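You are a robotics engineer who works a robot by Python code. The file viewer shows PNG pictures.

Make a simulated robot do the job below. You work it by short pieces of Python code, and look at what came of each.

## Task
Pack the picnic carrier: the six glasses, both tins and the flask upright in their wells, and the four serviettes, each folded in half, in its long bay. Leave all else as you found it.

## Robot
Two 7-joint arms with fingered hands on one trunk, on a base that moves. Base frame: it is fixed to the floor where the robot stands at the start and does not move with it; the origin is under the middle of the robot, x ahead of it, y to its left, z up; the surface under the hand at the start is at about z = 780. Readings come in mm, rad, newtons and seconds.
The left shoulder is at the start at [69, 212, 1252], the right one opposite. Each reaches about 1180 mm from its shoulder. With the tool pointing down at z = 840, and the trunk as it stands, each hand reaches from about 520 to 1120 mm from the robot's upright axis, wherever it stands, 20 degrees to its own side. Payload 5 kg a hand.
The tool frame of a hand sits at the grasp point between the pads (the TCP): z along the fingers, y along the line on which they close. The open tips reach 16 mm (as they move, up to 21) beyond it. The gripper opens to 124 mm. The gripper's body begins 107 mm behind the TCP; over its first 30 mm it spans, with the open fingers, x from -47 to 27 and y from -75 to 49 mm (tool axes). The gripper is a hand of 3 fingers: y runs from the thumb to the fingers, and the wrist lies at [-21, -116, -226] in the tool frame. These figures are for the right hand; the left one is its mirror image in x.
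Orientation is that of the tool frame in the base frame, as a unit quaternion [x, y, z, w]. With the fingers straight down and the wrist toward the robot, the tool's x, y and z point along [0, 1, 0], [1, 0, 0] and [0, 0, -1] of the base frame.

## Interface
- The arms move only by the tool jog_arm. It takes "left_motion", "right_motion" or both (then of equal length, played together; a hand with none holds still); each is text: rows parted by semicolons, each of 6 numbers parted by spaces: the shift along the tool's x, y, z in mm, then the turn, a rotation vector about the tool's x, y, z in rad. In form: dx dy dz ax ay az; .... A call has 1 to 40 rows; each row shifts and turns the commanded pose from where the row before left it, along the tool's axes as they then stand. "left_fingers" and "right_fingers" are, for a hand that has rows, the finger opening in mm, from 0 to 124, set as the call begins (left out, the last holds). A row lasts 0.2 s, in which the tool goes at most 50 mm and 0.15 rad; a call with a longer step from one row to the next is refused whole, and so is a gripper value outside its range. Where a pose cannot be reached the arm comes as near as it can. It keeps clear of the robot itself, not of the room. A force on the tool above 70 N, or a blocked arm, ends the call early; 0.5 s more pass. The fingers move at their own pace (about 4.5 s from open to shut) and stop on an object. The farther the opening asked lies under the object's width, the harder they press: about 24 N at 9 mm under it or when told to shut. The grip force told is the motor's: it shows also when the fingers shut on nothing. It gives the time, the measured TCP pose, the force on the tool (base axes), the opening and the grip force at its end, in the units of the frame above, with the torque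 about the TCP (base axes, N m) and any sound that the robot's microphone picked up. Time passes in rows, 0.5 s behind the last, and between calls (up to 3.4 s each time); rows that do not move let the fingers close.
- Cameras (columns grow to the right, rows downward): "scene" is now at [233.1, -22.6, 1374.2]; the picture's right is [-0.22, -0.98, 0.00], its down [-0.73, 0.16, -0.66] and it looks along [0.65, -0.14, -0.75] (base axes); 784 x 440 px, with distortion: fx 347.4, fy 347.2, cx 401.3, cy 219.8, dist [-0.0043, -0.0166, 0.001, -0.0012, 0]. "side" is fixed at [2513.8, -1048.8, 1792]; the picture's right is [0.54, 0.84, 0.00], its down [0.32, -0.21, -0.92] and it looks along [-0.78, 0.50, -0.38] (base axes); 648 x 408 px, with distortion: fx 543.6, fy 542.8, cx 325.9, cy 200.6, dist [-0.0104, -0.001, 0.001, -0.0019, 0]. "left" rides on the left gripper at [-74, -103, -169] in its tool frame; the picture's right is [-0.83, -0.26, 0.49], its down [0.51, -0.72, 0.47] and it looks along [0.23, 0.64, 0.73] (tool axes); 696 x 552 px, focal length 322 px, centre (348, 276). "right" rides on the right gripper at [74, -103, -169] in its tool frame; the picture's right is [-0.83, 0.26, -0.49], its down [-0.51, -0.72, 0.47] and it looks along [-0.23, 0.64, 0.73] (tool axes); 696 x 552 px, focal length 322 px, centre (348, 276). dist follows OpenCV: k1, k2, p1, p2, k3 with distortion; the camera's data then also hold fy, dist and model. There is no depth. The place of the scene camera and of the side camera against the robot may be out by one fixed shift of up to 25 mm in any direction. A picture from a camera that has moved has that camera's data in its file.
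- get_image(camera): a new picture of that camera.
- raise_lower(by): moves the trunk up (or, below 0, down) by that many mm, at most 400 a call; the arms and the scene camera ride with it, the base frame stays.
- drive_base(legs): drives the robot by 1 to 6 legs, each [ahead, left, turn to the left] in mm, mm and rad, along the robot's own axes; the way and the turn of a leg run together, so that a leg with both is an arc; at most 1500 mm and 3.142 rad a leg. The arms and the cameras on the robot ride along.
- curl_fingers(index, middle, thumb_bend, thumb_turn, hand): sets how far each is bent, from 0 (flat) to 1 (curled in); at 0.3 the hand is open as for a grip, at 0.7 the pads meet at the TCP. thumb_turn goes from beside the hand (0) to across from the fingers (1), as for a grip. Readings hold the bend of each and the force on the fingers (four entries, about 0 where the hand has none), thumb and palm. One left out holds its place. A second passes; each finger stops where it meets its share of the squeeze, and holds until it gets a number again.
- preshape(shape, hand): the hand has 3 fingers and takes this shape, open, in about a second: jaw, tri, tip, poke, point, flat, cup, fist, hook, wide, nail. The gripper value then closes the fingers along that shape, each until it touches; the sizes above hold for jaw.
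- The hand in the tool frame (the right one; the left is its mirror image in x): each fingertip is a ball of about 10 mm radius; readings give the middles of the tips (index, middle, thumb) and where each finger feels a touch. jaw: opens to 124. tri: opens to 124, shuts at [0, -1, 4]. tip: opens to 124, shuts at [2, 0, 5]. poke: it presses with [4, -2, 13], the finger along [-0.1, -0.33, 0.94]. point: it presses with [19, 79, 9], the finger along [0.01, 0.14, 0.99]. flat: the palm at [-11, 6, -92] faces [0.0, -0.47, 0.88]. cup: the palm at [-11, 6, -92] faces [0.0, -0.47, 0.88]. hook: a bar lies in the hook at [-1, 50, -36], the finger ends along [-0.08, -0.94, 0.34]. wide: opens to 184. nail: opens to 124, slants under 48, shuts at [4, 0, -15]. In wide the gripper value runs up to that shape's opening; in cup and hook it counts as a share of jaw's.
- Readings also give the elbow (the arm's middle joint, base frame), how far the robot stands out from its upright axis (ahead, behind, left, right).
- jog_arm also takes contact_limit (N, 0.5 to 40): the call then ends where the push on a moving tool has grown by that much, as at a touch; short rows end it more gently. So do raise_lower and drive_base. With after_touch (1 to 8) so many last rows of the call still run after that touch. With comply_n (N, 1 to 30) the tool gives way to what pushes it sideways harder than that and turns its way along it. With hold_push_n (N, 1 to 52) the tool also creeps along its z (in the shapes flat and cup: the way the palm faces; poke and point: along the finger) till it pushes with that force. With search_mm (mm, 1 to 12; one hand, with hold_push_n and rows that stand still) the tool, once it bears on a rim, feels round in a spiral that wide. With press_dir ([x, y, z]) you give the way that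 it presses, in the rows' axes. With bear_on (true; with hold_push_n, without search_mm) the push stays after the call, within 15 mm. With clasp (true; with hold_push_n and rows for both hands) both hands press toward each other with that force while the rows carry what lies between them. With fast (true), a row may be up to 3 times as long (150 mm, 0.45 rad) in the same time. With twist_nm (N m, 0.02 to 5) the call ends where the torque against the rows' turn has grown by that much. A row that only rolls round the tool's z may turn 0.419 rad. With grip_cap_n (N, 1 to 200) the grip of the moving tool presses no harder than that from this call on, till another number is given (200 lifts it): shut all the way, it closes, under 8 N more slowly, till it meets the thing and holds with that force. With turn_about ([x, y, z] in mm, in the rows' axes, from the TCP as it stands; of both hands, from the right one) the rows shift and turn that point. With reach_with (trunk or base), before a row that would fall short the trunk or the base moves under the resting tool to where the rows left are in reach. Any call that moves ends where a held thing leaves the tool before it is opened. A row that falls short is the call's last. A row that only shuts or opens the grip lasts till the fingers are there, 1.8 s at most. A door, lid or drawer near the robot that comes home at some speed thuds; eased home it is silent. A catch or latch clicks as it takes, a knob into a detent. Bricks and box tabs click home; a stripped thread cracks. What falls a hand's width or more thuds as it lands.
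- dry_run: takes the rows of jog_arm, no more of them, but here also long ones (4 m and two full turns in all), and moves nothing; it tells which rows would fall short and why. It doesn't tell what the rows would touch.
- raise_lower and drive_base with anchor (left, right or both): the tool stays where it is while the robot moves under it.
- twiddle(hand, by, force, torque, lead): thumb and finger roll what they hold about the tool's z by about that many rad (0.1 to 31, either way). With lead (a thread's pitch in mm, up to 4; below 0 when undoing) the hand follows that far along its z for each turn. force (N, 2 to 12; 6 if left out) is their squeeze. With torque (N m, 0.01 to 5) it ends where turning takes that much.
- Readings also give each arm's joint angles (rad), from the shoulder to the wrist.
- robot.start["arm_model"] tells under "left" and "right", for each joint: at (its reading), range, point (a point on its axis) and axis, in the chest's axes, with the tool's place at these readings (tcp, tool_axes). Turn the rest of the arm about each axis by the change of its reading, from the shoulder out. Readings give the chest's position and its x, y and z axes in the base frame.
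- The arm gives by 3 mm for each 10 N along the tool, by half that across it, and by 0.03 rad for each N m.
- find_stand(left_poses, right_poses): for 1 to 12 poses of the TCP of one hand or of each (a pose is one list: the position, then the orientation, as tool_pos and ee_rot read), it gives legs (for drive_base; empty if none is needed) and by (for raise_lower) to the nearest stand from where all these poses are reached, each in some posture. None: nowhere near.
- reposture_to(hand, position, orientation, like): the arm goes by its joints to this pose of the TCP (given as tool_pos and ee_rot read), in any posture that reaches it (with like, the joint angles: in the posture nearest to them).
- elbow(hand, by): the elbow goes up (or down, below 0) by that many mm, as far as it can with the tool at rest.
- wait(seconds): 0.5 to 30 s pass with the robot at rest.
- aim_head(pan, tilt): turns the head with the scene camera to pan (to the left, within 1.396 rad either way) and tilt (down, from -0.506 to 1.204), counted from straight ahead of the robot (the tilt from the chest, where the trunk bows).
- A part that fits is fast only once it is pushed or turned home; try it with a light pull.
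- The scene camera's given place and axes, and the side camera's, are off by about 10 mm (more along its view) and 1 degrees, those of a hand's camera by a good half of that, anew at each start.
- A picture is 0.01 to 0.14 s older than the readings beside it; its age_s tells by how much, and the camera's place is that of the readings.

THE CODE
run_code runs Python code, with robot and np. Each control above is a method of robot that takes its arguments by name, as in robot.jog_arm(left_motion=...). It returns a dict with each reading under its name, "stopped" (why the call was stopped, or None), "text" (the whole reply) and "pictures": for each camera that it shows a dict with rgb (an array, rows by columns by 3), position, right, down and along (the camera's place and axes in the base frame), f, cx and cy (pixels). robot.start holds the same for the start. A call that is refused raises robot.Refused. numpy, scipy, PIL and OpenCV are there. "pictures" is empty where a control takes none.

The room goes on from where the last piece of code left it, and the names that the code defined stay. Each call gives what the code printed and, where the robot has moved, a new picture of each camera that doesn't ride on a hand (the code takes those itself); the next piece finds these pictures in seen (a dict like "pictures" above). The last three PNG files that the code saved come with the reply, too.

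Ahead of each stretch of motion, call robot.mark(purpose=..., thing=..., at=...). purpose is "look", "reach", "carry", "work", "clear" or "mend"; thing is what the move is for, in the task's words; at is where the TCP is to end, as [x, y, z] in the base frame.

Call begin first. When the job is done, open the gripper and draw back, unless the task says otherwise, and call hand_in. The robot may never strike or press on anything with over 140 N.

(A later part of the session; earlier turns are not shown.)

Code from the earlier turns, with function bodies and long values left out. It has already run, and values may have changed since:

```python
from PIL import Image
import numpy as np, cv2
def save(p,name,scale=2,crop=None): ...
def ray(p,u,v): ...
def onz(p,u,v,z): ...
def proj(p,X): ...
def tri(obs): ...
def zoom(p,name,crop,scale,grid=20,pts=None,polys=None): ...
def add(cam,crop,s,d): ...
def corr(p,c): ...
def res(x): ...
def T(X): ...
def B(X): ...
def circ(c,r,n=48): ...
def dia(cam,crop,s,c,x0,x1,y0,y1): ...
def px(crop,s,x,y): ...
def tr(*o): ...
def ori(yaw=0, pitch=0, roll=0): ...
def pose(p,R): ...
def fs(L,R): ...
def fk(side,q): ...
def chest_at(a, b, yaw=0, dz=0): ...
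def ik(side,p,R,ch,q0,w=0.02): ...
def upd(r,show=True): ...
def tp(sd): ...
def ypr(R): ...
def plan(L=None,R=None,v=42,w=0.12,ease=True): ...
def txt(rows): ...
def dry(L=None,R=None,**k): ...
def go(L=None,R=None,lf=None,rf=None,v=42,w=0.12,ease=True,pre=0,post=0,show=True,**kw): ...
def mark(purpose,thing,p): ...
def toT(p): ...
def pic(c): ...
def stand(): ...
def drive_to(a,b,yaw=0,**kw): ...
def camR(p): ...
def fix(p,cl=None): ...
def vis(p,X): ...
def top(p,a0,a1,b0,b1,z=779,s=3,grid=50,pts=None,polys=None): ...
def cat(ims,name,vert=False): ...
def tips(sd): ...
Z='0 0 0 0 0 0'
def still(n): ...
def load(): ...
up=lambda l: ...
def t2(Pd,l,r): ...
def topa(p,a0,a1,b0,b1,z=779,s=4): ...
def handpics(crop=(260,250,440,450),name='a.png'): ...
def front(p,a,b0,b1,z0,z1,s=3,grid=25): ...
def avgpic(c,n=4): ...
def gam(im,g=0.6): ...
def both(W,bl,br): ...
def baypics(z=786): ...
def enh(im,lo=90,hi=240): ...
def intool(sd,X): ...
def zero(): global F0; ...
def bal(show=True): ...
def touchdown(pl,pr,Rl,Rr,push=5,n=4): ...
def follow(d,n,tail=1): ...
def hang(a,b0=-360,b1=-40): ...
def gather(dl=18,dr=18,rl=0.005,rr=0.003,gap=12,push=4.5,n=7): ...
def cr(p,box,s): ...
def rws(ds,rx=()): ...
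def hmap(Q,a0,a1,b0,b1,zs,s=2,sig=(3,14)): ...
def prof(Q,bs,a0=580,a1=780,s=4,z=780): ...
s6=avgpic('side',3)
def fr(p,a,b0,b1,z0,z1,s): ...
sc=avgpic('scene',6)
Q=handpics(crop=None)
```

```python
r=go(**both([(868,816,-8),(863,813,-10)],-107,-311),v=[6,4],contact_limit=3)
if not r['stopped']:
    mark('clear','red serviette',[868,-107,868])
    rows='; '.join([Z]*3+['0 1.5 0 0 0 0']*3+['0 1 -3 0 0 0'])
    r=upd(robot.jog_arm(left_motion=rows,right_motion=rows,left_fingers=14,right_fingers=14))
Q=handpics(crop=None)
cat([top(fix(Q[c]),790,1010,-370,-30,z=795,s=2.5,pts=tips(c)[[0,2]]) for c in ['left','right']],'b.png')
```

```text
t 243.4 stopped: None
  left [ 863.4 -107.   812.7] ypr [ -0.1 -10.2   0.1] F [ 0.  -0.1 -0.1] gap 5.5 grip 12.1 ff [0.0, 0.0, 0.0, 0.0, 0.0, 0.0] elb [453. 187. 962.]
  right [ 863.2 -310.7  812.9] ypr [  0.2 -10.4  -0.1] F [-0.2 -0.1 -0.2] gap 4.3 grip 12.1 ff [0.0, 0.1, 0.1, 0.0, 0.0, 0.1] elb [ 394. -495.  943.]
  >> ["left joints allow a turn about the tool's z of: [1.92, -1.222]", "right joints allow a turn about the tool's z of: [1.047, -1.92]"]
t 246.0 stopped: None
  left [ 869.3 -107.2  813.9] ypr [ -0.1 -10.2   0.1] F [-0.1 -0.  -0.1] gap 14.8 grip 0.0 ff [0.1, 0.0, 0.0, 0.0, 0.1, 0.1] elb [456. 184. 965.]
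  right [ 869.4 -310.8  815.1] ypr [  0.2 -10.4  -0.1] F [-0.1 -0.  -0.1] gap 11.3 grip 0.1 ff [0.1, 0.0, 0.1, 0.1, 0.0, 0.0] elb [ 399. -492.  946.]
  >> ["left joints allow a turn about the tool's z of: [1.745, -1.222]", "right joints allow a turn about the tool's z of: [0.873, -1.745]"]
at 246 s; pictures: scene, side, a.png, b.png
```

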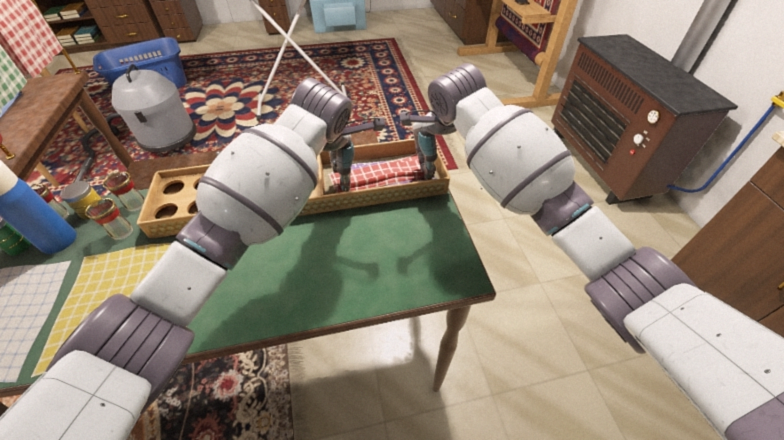

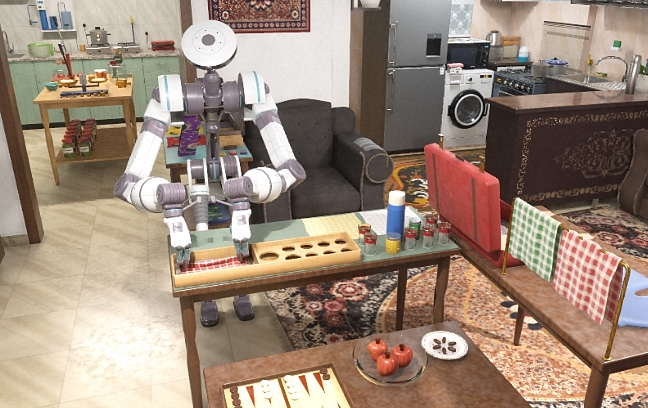

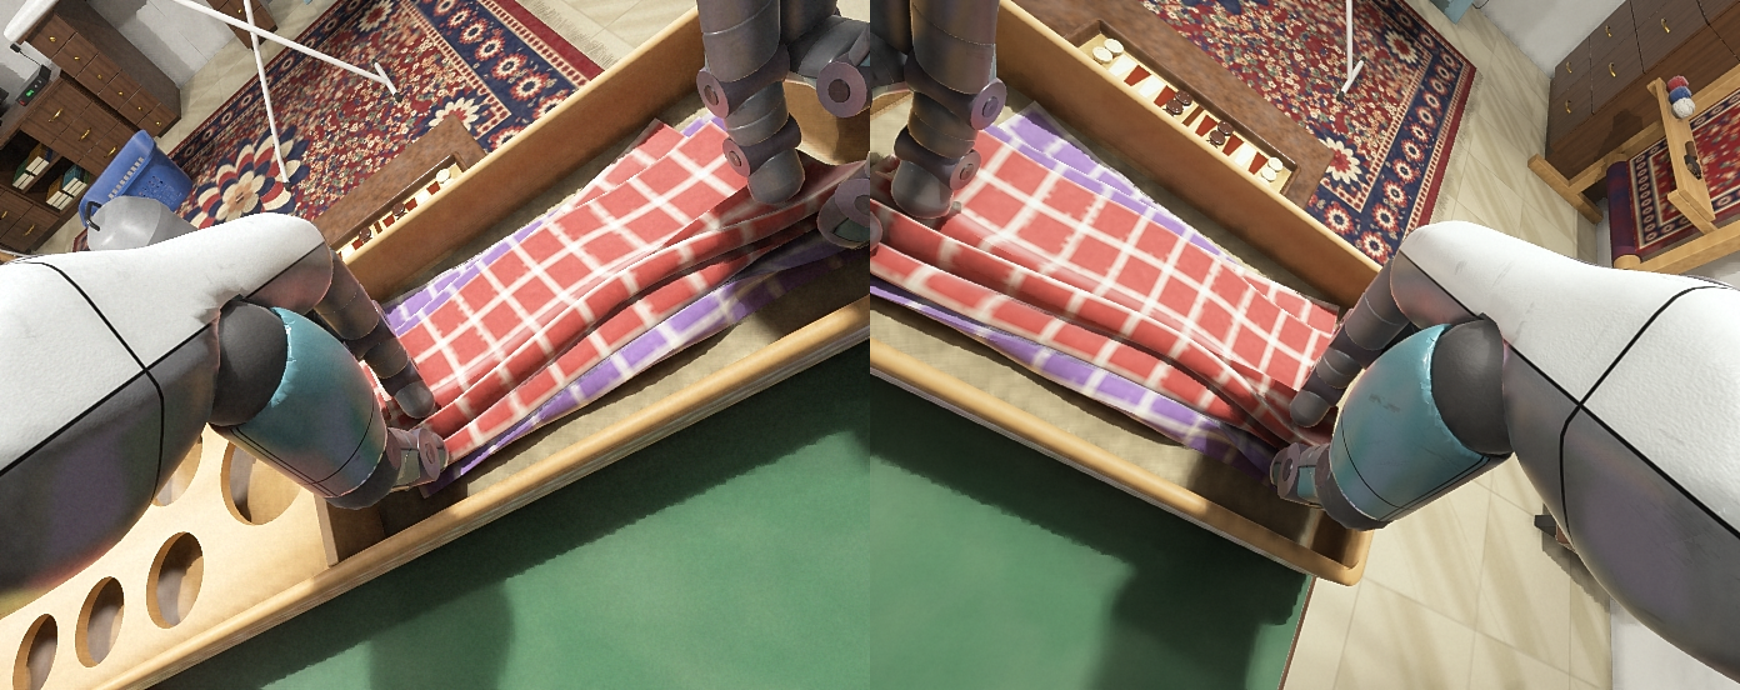

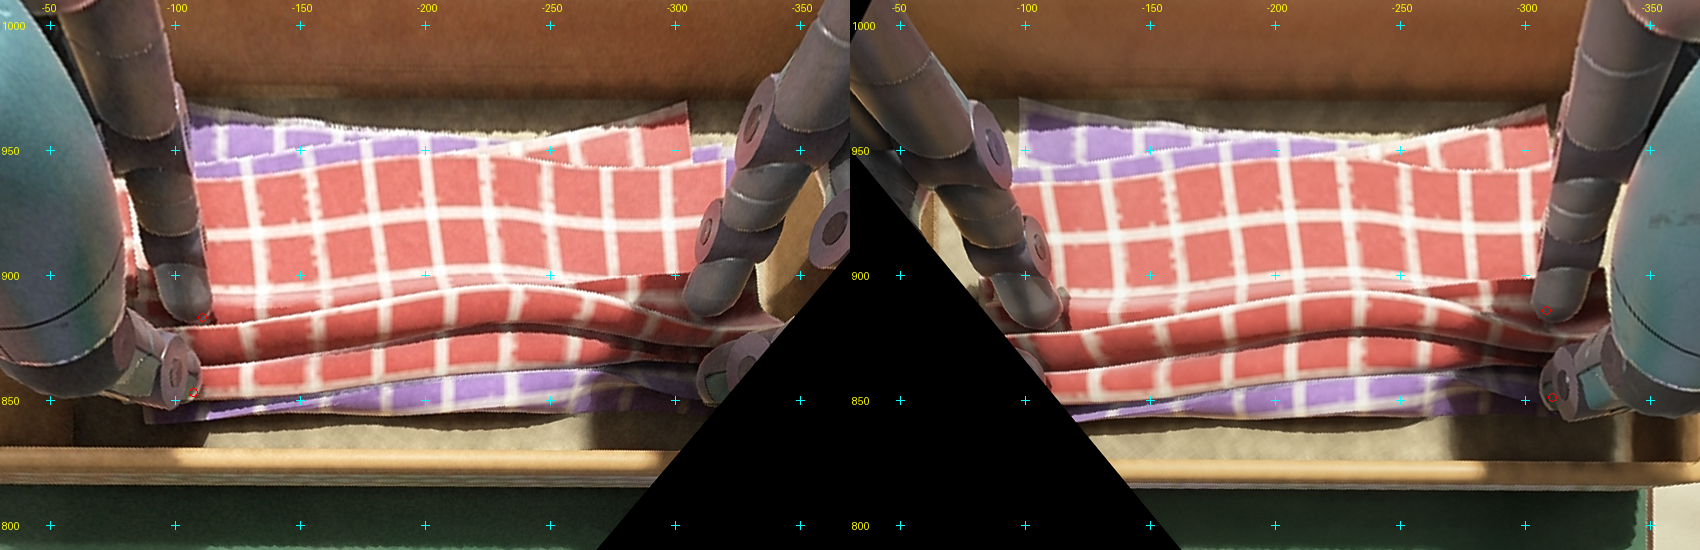

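```python
r=go(**both([(871,830,-9),(878,866,-2)],-107,-311),v=[9,18])
Q={c:avgpic(c,3) for c in ['left','right']}
cat([Image.fromarray(Q[c]['rgb']).resize((870,690),Image.BICUBIC) for c in ['left','right']],'a.png')
cat([top(fix(Q[c]),790,1010,-370,-30,z=795,s=2.5,pts=tips(c)[[0,2]]) for c in ['left','right']],'b.png')
Hm,Sc=hmap(Q,820,990,-300,-110,np.arange(776,835,1.0),s=2,sig=(2.5,22))
aa=990-(np.arange(Hm.shape[0])+.5)/2
for i in range(4,Hm.shape[0]-4,8): print(int(aa[i]),[int(Hm[i,int((-110-b)*2)]) for b in [-130,-160,-190,-220,-250,-280]])
```

```text
t 247.5 stopped: None
  left [ 877.6 -107.8  866.7] ypr [-0.  -1.7 -0.4] F [-0.2  0.1  0. ] gap 14.4 grip 0.1 ff [0.1, 0.1, 0.0, 0.0, 0.0, 0.0] elb [455. 202. 969.]
  right [ 877.4 -311.1  865.7] ypr [ 0.1 -1.9 -0. ] F [-0.2 -0.3  0. ] gap 11.3 grip 0.1 ff [0.0, 0.0, 0.0, 0.1, 0.0, 0.0] elb [ 390. -506.  945.]
  >> ["left joints allow a turn about the tool's z of: [2.094, -1.047]", "right joints allow a turn about the tool's z of: [1.047, -2.269]"]
987 [814, 800, 776, 801, 792, 796]
983 [782, 782, 780, 817, 795, 795]
979 [786, 780, 776, 832, 831, 797]
975 [790, 786, 780, 834, 833, 799]
971 [776, 811, 785, 811, 809, 792]
967 [778, 777, 776, 776, 813, 776]
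963 [779, 777, 778, 779, 778, 778]
959 [781, 779, 780, 781, 781, 780]
955 [777, 781, 780, 780, 784, 782]
951 [781, 780, 781, 781, 779, 778]
947 [779, 782, 781, 782, 780, 780]
943 [781, 781, 781, 781, 781, 781]
939 [782, 781, 782, 781, 780, 780]
935 [782, 781, 782, 782, 782, 781]
931 [782, 783, 777, 779, 783, 781]
927 [782, 777, 779, 780, 780, 778]
923 [778, 780, 780, 781, 782, 780]
919 [780, 780, 781, 781, 780, 780]
915 [780, 781, 781, 781, 781, 780]
911 [781, 781, 781, 782, 781, 780]
907 [780, 781, 782, 785, 783, 781]
903 [782, 782, 782, 784, 784, 784]
899 [777, 782, 785, 788, 790, 789]
895 [782, 785, 788, 794, 795, 790]
891 [786, 789, 791, 795, 798, 792]
887 [788, 793, 794, 800, 793, 793]
883 [790, 798, 799, 802, 799, 795]
879 [822, 796, 802, 802, 802, 803]
875 [796, 802, 802, 790, 791, 803]
871 [803, 802, 791, 793, 791, 788]
867 [802, 802, 793, 794, 792, 790]
863 [805, 792, 794, 794, 795, 818]
859 [794, 795, 795, 788, 789, 821]
855 [797, 797, 787, 791, 793, 781]
851 [798, 784, 789, 791, 786, 784]
847 [788, 791, 790, 793, 807, 776]
843 [777, 777, 776, 789, 813, 776]
839 [776, 780, 778, 778, 776, 776]
835 [834, 779, 812, 781, 785, 785]
831 [803, 824, 818, 809, 801, 799]
827 [776, 828, 810, 824, 814, 805]
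823 [796, 814, 807, 807, 819, 796]
at 248 s; pictures: scene, side, a.png, b.png
```

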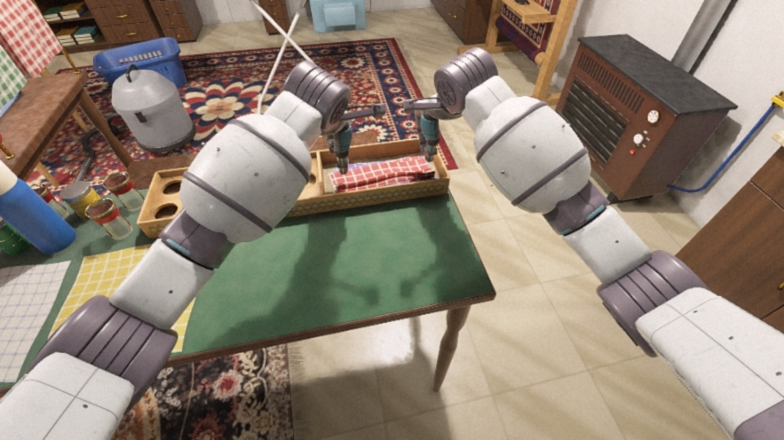

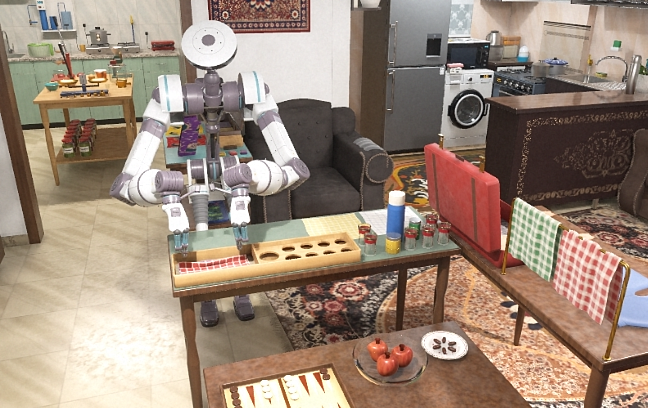

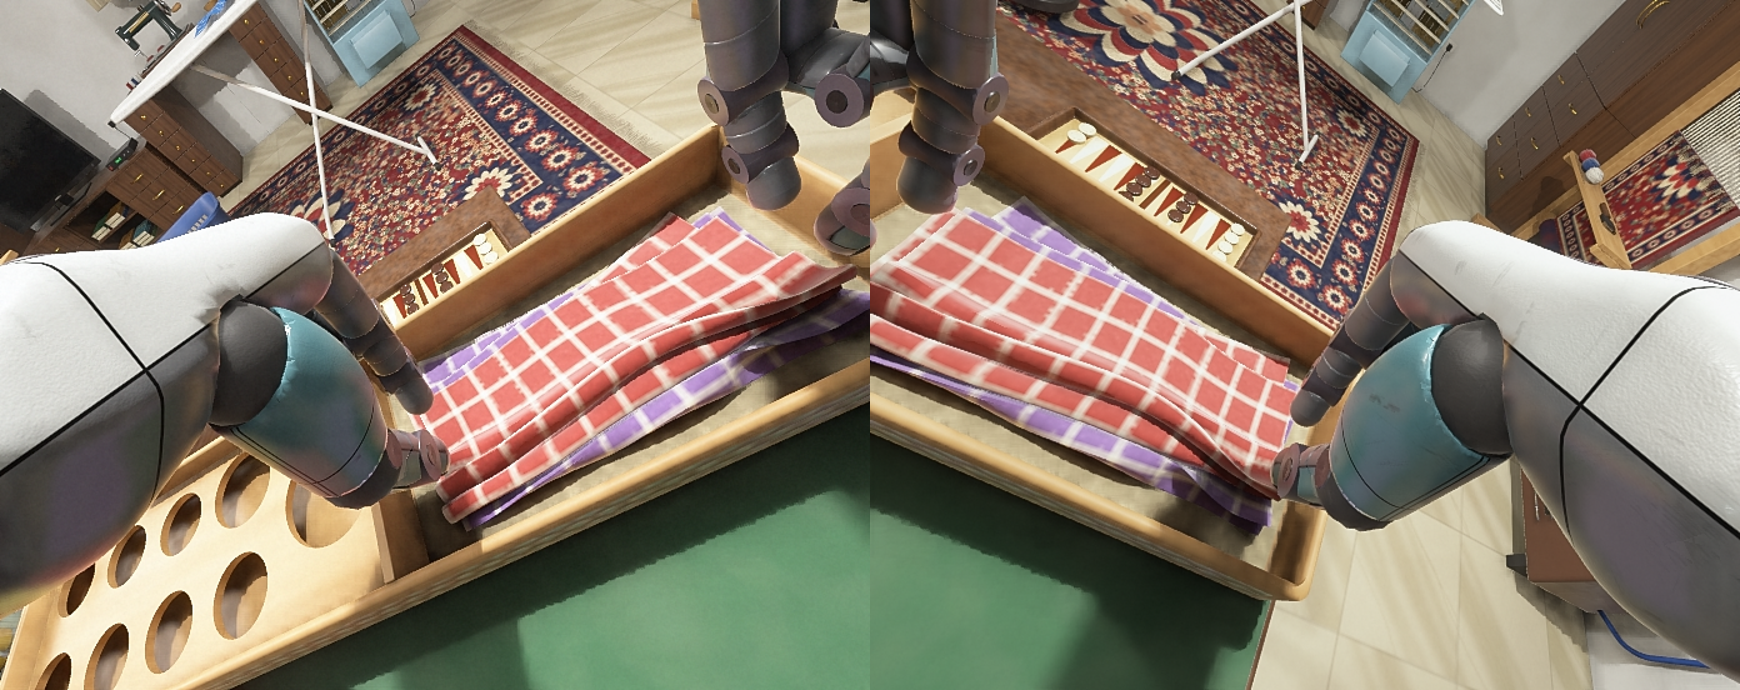

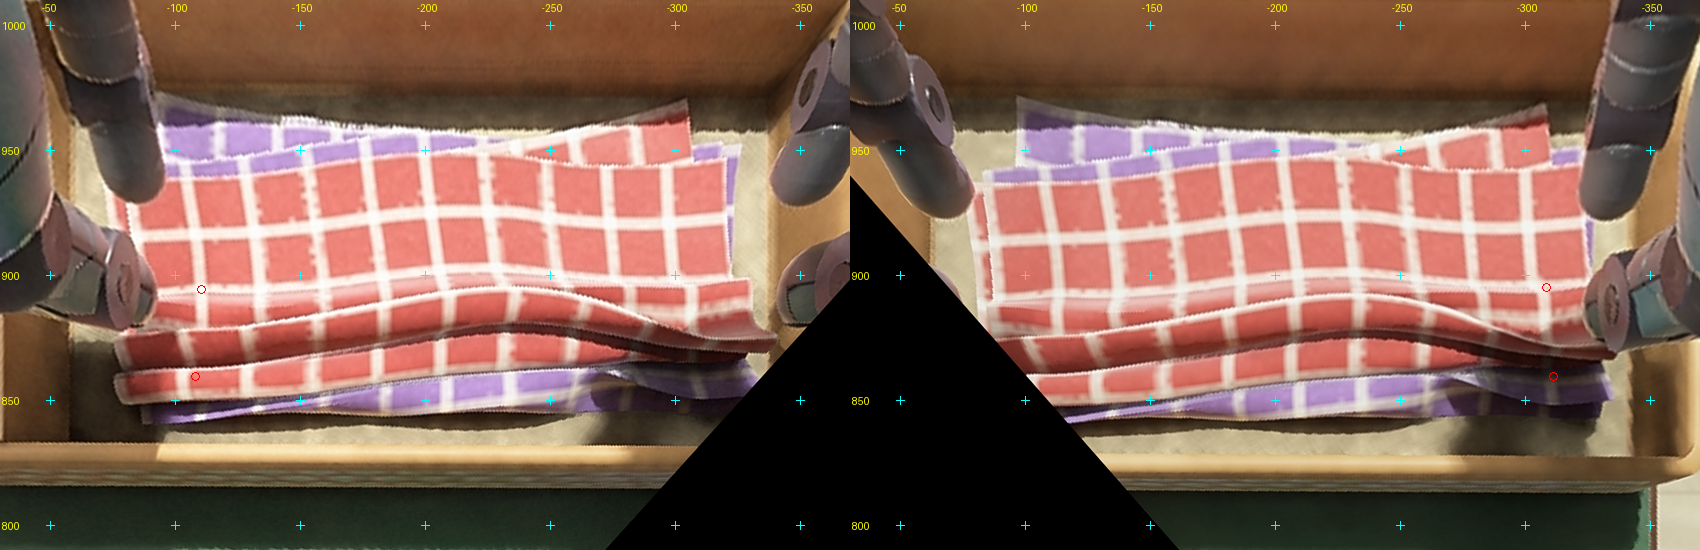

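```python
mark('work','red serviette',[865,-110,812])
r=go(**both([(901,842,-2),(903,816,-2),(890,811.5,-3)],-110,-303),lf=5,rf=5,v=[18,14,9],show=False); print(r['stopped'])
r=go(**both([(865,812.5,-4)],-110,-303),v=7,contact_limit=3,ease=False)
if not r['stopped']:
    mark('clear','red serviette',[862,-110,868])
    r=go(**both([(866,826,-4),(860,868,-1)],-110,-303),v=[9,18])
Q={c:avgpic(c,3) for c in ['left','right']}
cat([Image.fromarray(Q[c]['rgb']).resize((870,690),Image.BICUBIC) for c in ['left','right']],'a.png')
cat([top(fix(Q[c]),790,1010,-370,-30,z=789,s=2.5,pts=tips(c)[[0,2]]) for c in ['left','right']],'b.png')
```

```text
None
t 250.9 stopped: None
  left [ 865.5 -109.6  812.4] ypr [ 0.2 -3.9 -0.2] F [ 0.   0.  -0.1] gap 5.5 grip 0.1 ff [0.0, 0.0, 0.0, 0.1, 0.1, 0.0] elb [440. 199. 950.]
  right [ 864.9 -302.5  811.9] ypr [ 0.1 -4.1 -0.1] F [ 0.1 -0.3 -0.1] gap 2.7 grip 0.0 ff [0.0, 0.0, 0.1, 0.0, 0.1, 0.0] elb [ 377. -502.  930.]
  >> ["left joints allow a turn about the tool's z of: [2.094, -0.873]", "right joints allow a turn about the tool's z of: [0.873, -2.269]"]
t 252.4 stopped: None
  left [ 860.  -109.8  867.7] ypr [-0.1 -1.1 -0.1] F [ 0.3 -0.3  0.1] gap 5.5 grip 0.0 ff [0.0, 0.0, 0.0, 0.1, 0.0, 0.0] elb [447. 206. 959.]
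  right [ 860.1 -303.1  868.4] ypr [ 0.1 -1.2 -0.2] F [0.  0.2 0.1] gap 2.7 grip 0.0 ff [0.0, 0.1, 0.0, 0.1, 0.1, 0.0] elb [ 380. -511.  939.]
  >> ["left joints allow a turn about the tool's z of: [2.443, -0.873]", "right joints allow a turn about the tool's z of: [0.873, -3.316]"]
at 252 s; pictures: scene, side, a.png, b.png
```

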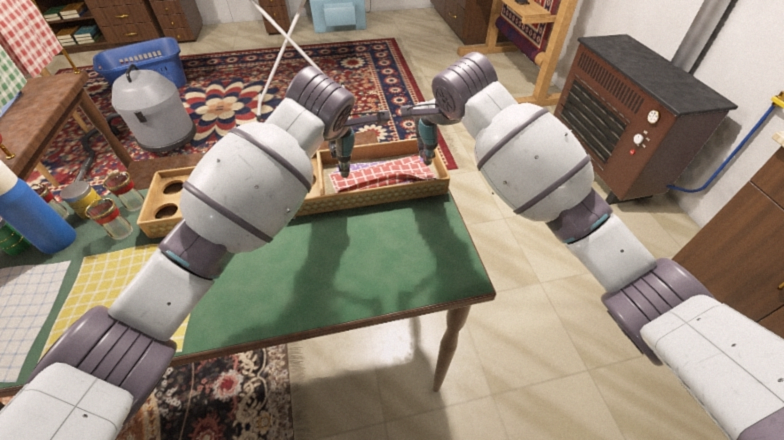

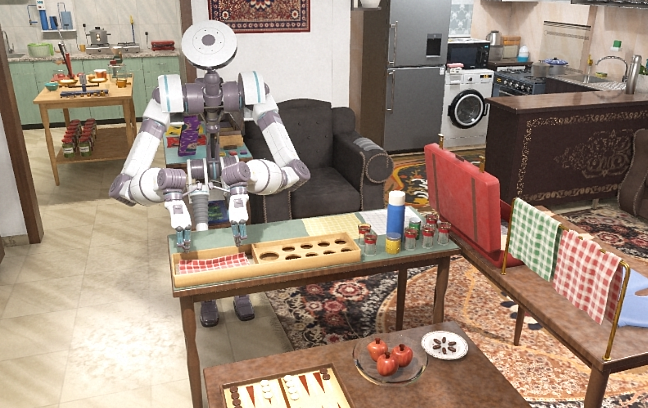

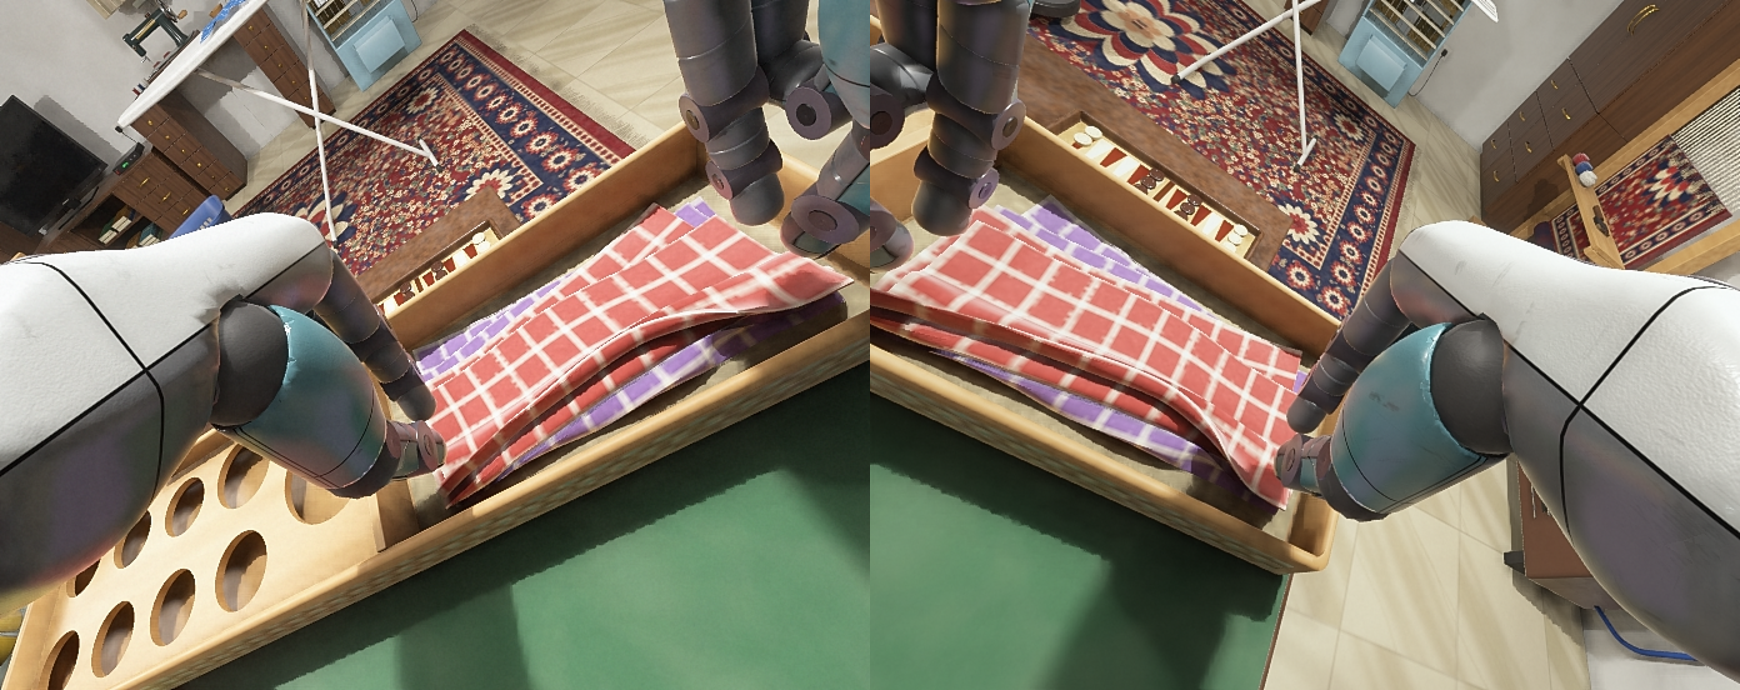

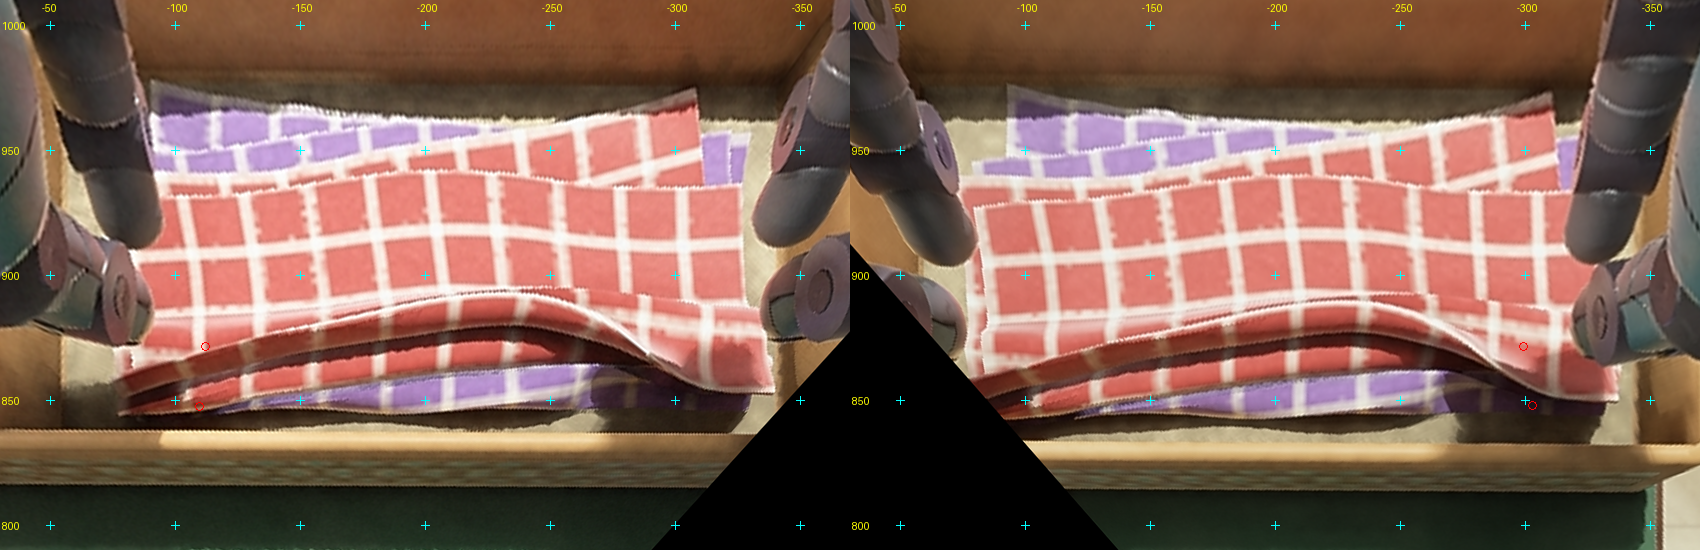

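```python
Q={c:avgpic(c,4) for c in ['left','right']}
Hm,Sc=hmap(Q,830,960,-345,-65,np.arange(774,830,1.0),s=2,sig=(2.0,14))
aa=960-(np.arange(Hm.shape[0])+.5)/2
bs=[-85,-105,-130,-160,-190,-220,-250,-280,-305,-325]; print('   ',bs)
for i in range(40,Hm.shape[0]-4,6): print(int(aa[i]),[int(Hm[i,int((-65-b)*2)]) if Sc[i,int((-65-b)*2)]>0.7 else 0 for b in bs])
cat([cr(Q['left'],(330,260,530,430),4.3),cr(Q['left'],(520,150,696,320),4.3)],'a.png')
cat([cr(Q['right'],(0,150,176,320),4.3),cr(Q['right'],(190,270,390,440),4.3)],'b.png')
```

```text
[-85, -105, -130, -160, -190, -220, -250, -280, -305, -325]
939 [779, 0, 0, 778, 778, 779, 775, 776, 775, 0]
936 [0, 0, 776, 779, 778, 777, 777, 777, 777, 0]
933 [0, 779, 779, 778, 778, 778, 778, 777, 777, 0]
930 [0, 781, 779, 778, 779, 778, 778, 777, 777, 0]
927 [0, 780, 779, 778, 780, 779, 778, 777, 777, 0]
924 [0, 780, 780, 779, 0, 780, 781, 778, 777, 0]
921 [0, 780, 777, 783, 0, 778, 0, 779, 778, 0]
918 [0, 781, 780, 0, 776, 778, 776, 780, 0, 0]
915 [0, 782, 0, 776, 778, 778, 779, 776, 774, 0]
912 [0, 777, 775, 777, 778, 778, 775, 777, 777, 0]
909 [0, 777, 778, 777, 778, 778, 777, 778, 778, 0]
906 [789, 778, 778, 780, 778, 778, 778, 778, 778, 0]
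903 [0, 778, 778, 778, 778, 779, 779, 778, 779, 0]
900 [0, 778, 778, 778, 780, 781, 783, 779, 778, 0]
897 [0, 778, 778, 779, 0, 0, 0, 0, 780, 0]
894 [0, 779, 779, 0, 0, 0, 0, 0, 783, 0]
891 [0, 781, 0, 0, 0, 0, 0, 0, 0, 0]
888 [0, 0, 777, 0, 0, 0, 0, 788, 0, 0]
885 [0, 778, 780, 0, 0, 0, 0, 792, 0, 0]
882 [0, 781, 783, 0, 0, 0, 0, 0, 0, 0]
879 [0, 783, 785, 0, 0, 802, 0, 0, 791, 0]
876 [0, 785, 789, 0, 0, 804, 0, 0, 0, 0]
873 [0, 786, 0, 0, 802, 806, 0, 0, 0, 0]
870 [0, 789, 0, 0, 805, 0, 0, 0, 790, 0]
867 [0, 0, 0, 801, 0, 790, 0, 0, 791, 0]
864 [0, 0, 0, 0, 790, 792, 0, 0, 793, 0]
861 [0, 0, 0, 787, 792, 0, 0, 0, 0, 790]
858 [0, 0, 805, 791, 794, 784, 788, 817, 0, 0]
855 [0, 0, 790, 794, 783, 787, 791, 815, 0, 0]
852 [0, 0, 792, 0, 785, 788, 0, 779, 774, 774]
849 [0, 790, 794, 787, 785, 0, 0, 814, 0, 0]
846 [0, 793, 0, 0, 0, 0, 0, 816, 0, 0]
843 [0, 0, 0, 0, 0, 0, 0, 774, 0, 0]
840 [0, 0, 0, 0, 0, 0, 0, 784, 0, 0]
837 [0, 0, 0, 0, 0, 0, 0, 777, 0, 0]
834 [0, 0, 0, 0, 0, 0, 0, 0, 0, 0]
at 252 s; pictures: a.png, b.png
```

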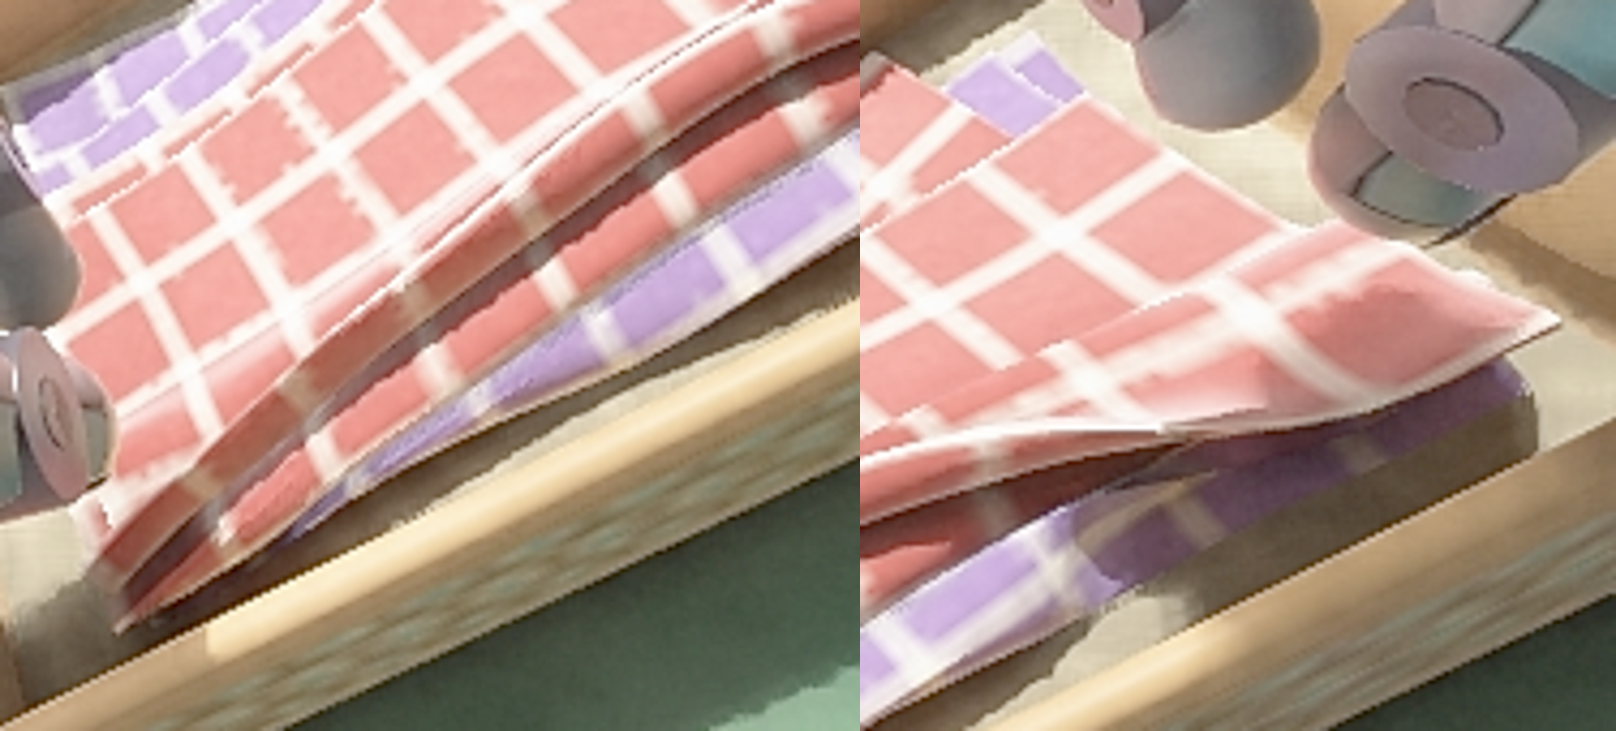

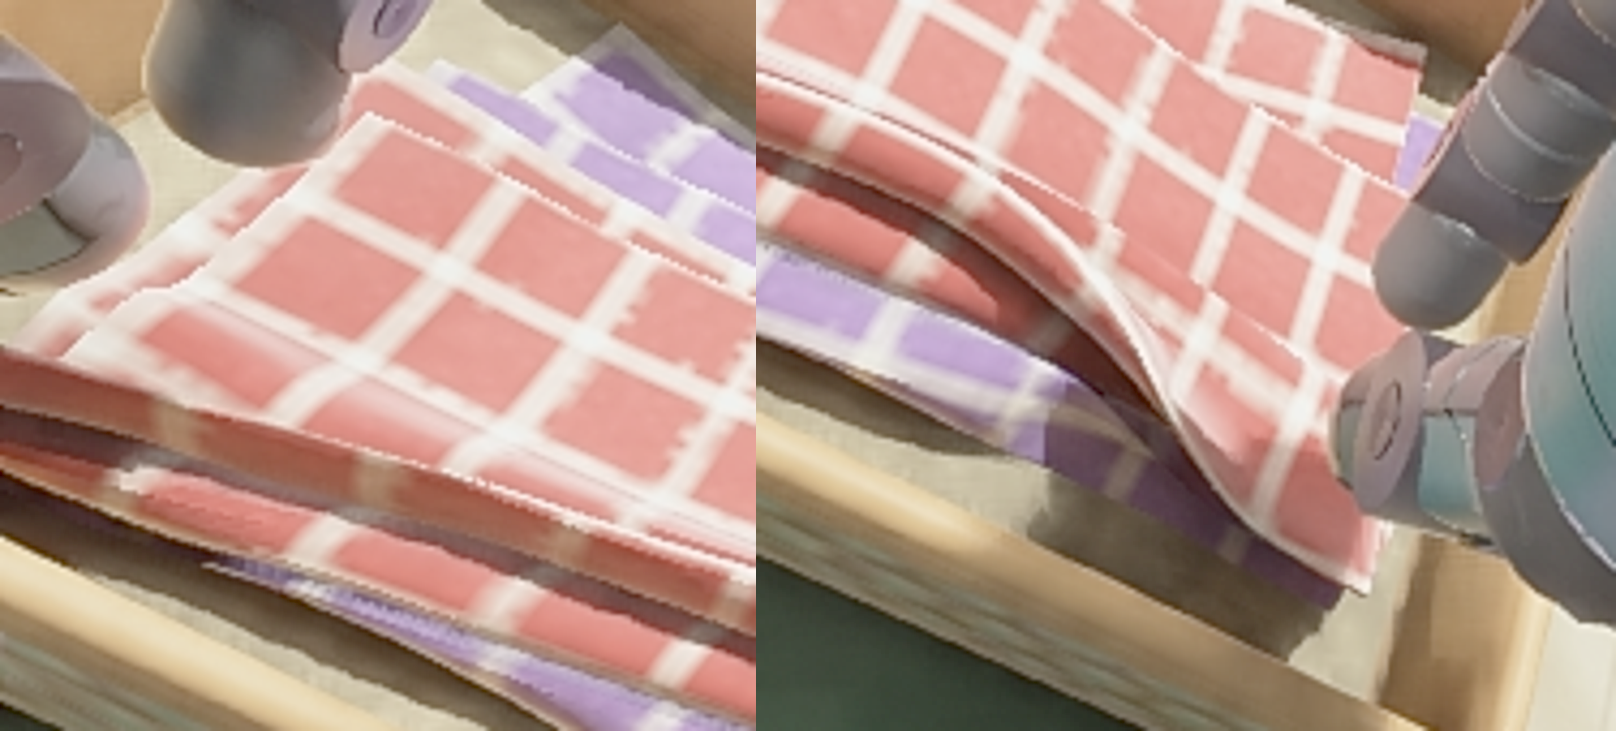

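```python
RL=ori(0,-12,-12); RR=ori(0,-8,12)
mark('mend','red serviette',[862,-128,812])
W=dict(L=[([863,-126,842],ori(0,-11,-11)),([862.5,-128,828],RL)],R=[([867,-269,842],ori(0,-8,11)),([867,-266,828],RR)])
r=go(**W,lf=13,rf=15,v=[14,9],w=0.06,post=2)
Q=handpics(crop=None)
cat([top(fix(Q[c]),810,930,-370,-30,z=812,s=2.5,pts=tips(c)[[0,2]]) for c in ['left','right']],'b.png')
```

```text
t 254.4 stopped: None
  left [ 862.8 -127.8  828.3] ypr [  0.2 -11.9 -11.8] F [0.  0.2 0.1] gap 12.1 grip 0.0 ff [0.1, 0.1, 0.0, 0.0, 0.0, 0.1] elb [445. 189. 952.]
  right [ 867.2 -265.4  828.4] ypr [ 0.  -8.  12.1] F [-0.3  0.2 -0.4] gap 11.7 grip 0.1 ff [0.0, 0.0, 0.1, 0.0, 0.0, 0.0] elb [ 386. -480.  927.]
  >> ['left_mean force: [-0.09, -0.01, -0.08]', 'right_mean force: [0.08, 0.34, -0.25]', "left joints allow a turn about the tool's z of: [1.745, -1.745]", "right joints allow a turn about the tool's z of: [2.443, -1.92]"]
at 254 s; pictures: scene, side, a.png, b.png
```

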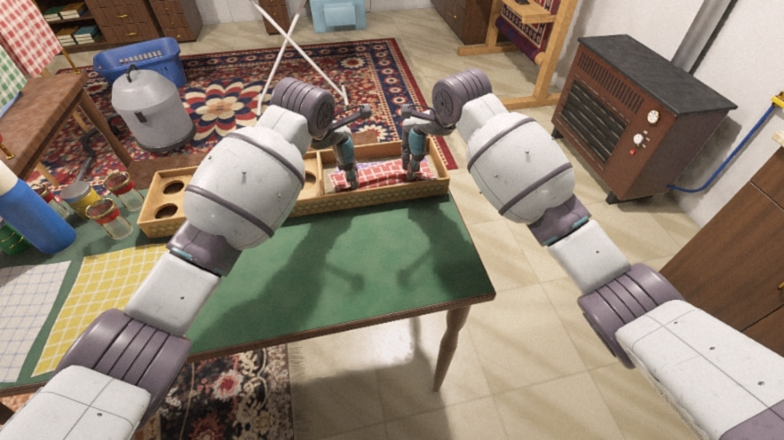

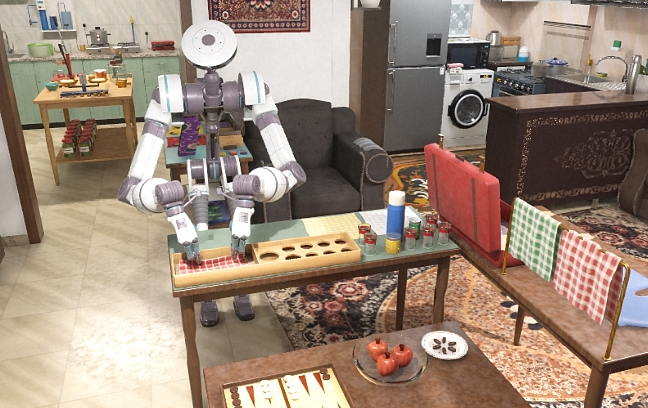

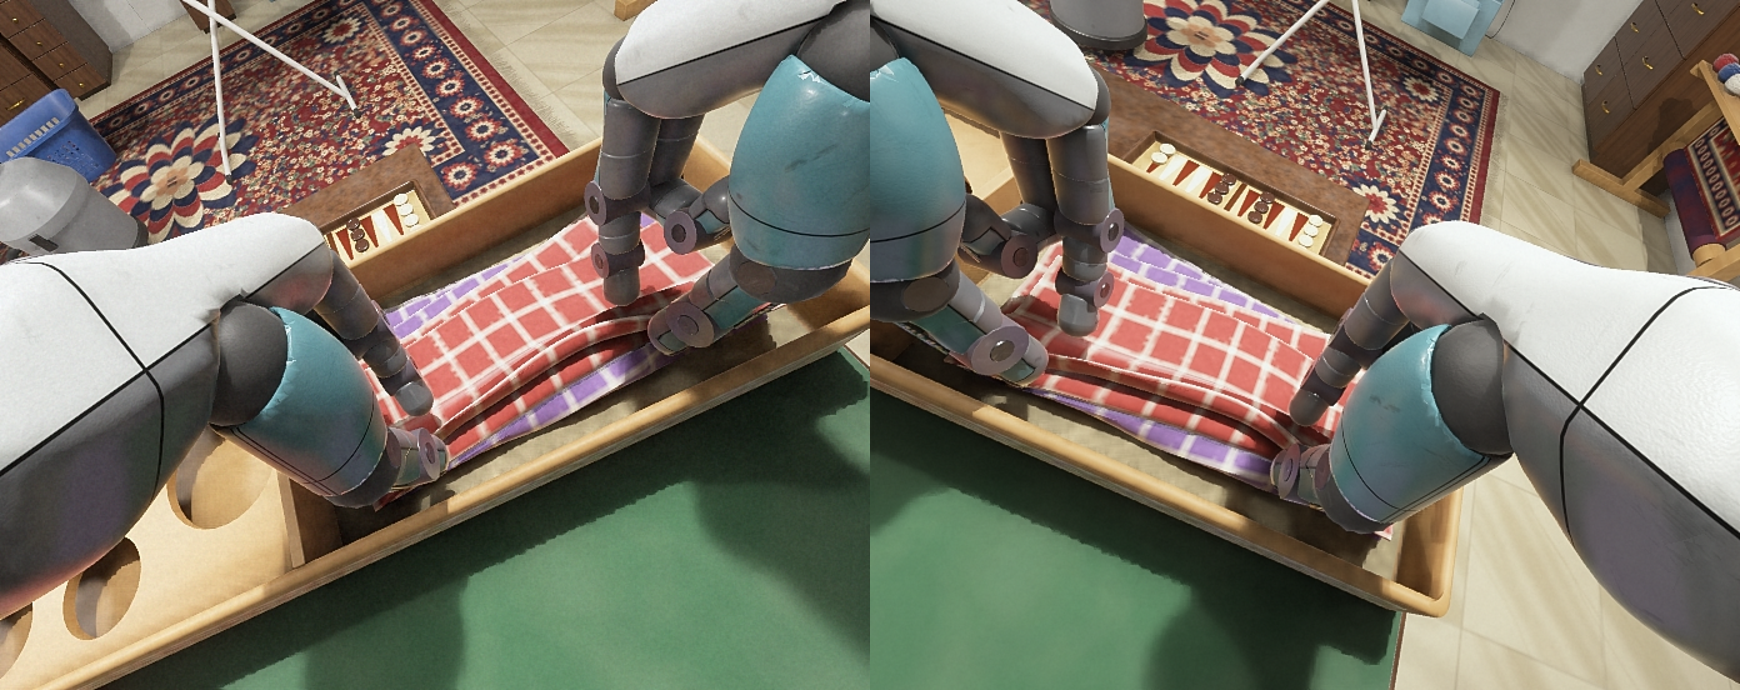

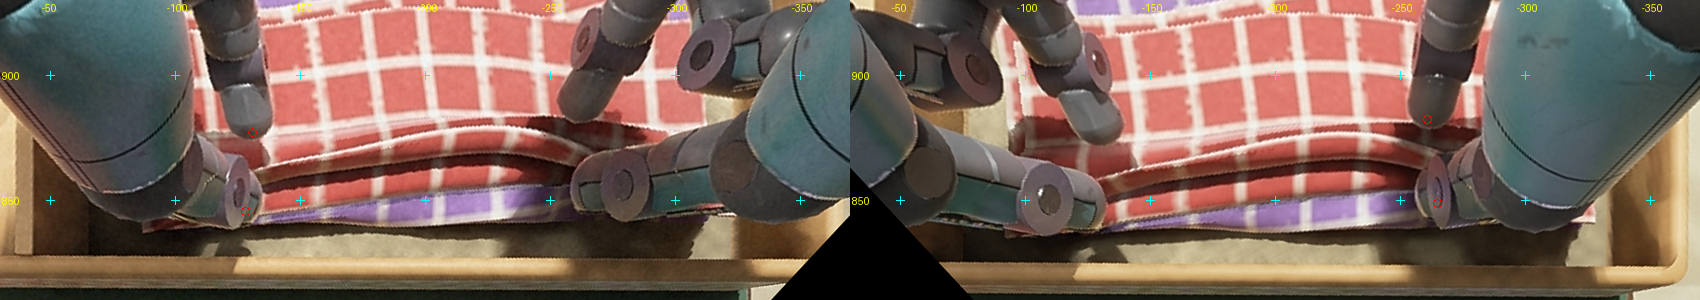

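```python
r=go(L=[([862,-129,812],RL)],R=[([866.5,-264,811],RR)],v=6,contact_limit=3)
if not r['stopped']:
    r=upd(robot.jog_arm(left_motion=rws([0.7]*3+[0]*2),right_motion=still(5),left_fingers=0,right_fingers=0,grip_cap_n=12))
if not r['stopped']:
    pl,_=tp('left'); pr,_=tp('right')
    r=go(L=[(pl+[3,0,10],RL),(pl+[20,0,36],ori(0,-8,-12))],R=[(pr+[2,0,10],RR),(pr+[17,0,37],ori(0,-6,12))],v=[7,12])
Q=handpics(crop=None)
cat([top(fix(Q[c]),790,1010,-370,-30,z=789,s=2.5) for c in ['left','right']],'b.png')
```

```text
t 255.8 stopped: None
  left [ 862.  -129.5  812.7] ypr [ -0.2 -12.1 -12.3] F [0.  0.2 0.2] gap 12.1 grip 0.0 ff [0.2, 0.0, 0.0, 0.0, 0.1, 0.1] elb [440. 188. 947.]
  right [ 866.2 -264.3  811.2] ypr [ 0.  -8.  12.2] F [-0.2 -0.1  0.2] gap 14.0 grip 0.1 ff [0.0, 0.1, 0.0, 0.0, 0.0, 0.1] elb [ 381. -479.  921.]
  >> ["left joints allow a turn about the tool's z of: [1.745, -1.745]", "right joints allow a turn about the tool's z of: [1.396, -1.92]"]
t 258.3 stopped: None
  left [ 863.7 -129.6  811.9] ypr [ -0.2 -12.1 -12.3] F [-0.1  0.2 -0.3] gap 0.0 grip 12.2 ff [0.1, 0.1, 0.1, 0.0, 0.0, 0.0] elb [440. 186. 947.]
  right [ 866.5 -264.3  811. ] ypr [ 0.  -8.  12.2] F [ 0.   0.  -0.2] gap 0.0 grip 11.8 ff [0.0, 0.0, 0.0, 0.0, 0.1, 0.0] elb [ 381. -479.  921.]
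  >> ['left_mean force: [0.09, -0.12, -0.06]', 'right_mean force: [-0.09, -0.08, -0.18]', "left joints allow a turn about the tool's z of: [1.745, -1.745]", "right joints allow a turn about the tool's z of: [1.396, -1.92]"]
t 260.1 stopped: None
  left [ 883.8 -129.8  847.4] ypr [  0.1  -8.  -12. ] F [ 0.2 -0.1 -0.2] gap 0.0 grip 11.9 ff [0.1, 0.0, 0.0, 0.1, 0.0, 0.0] elb [450. 185. 959.]
  right [ 883.2 -264.2  847.3] ypr [-0.1 -6.2 11.6] F [ 0.1 -0.2 -0.4] gap 0.0 grip 12.1 ff [0.1, 0.0, 0.1, 0.0, 0.1, 0.0] elb [ 396. -475.  934.]
  >> ["left joints allow a turn about the tool's z of: [1.745, -1.745]", "right joints allow a turn about the tool's z of: [1.396, -1.92]"]
at 261 s; pictures: scene, side, a.png, b.png
```

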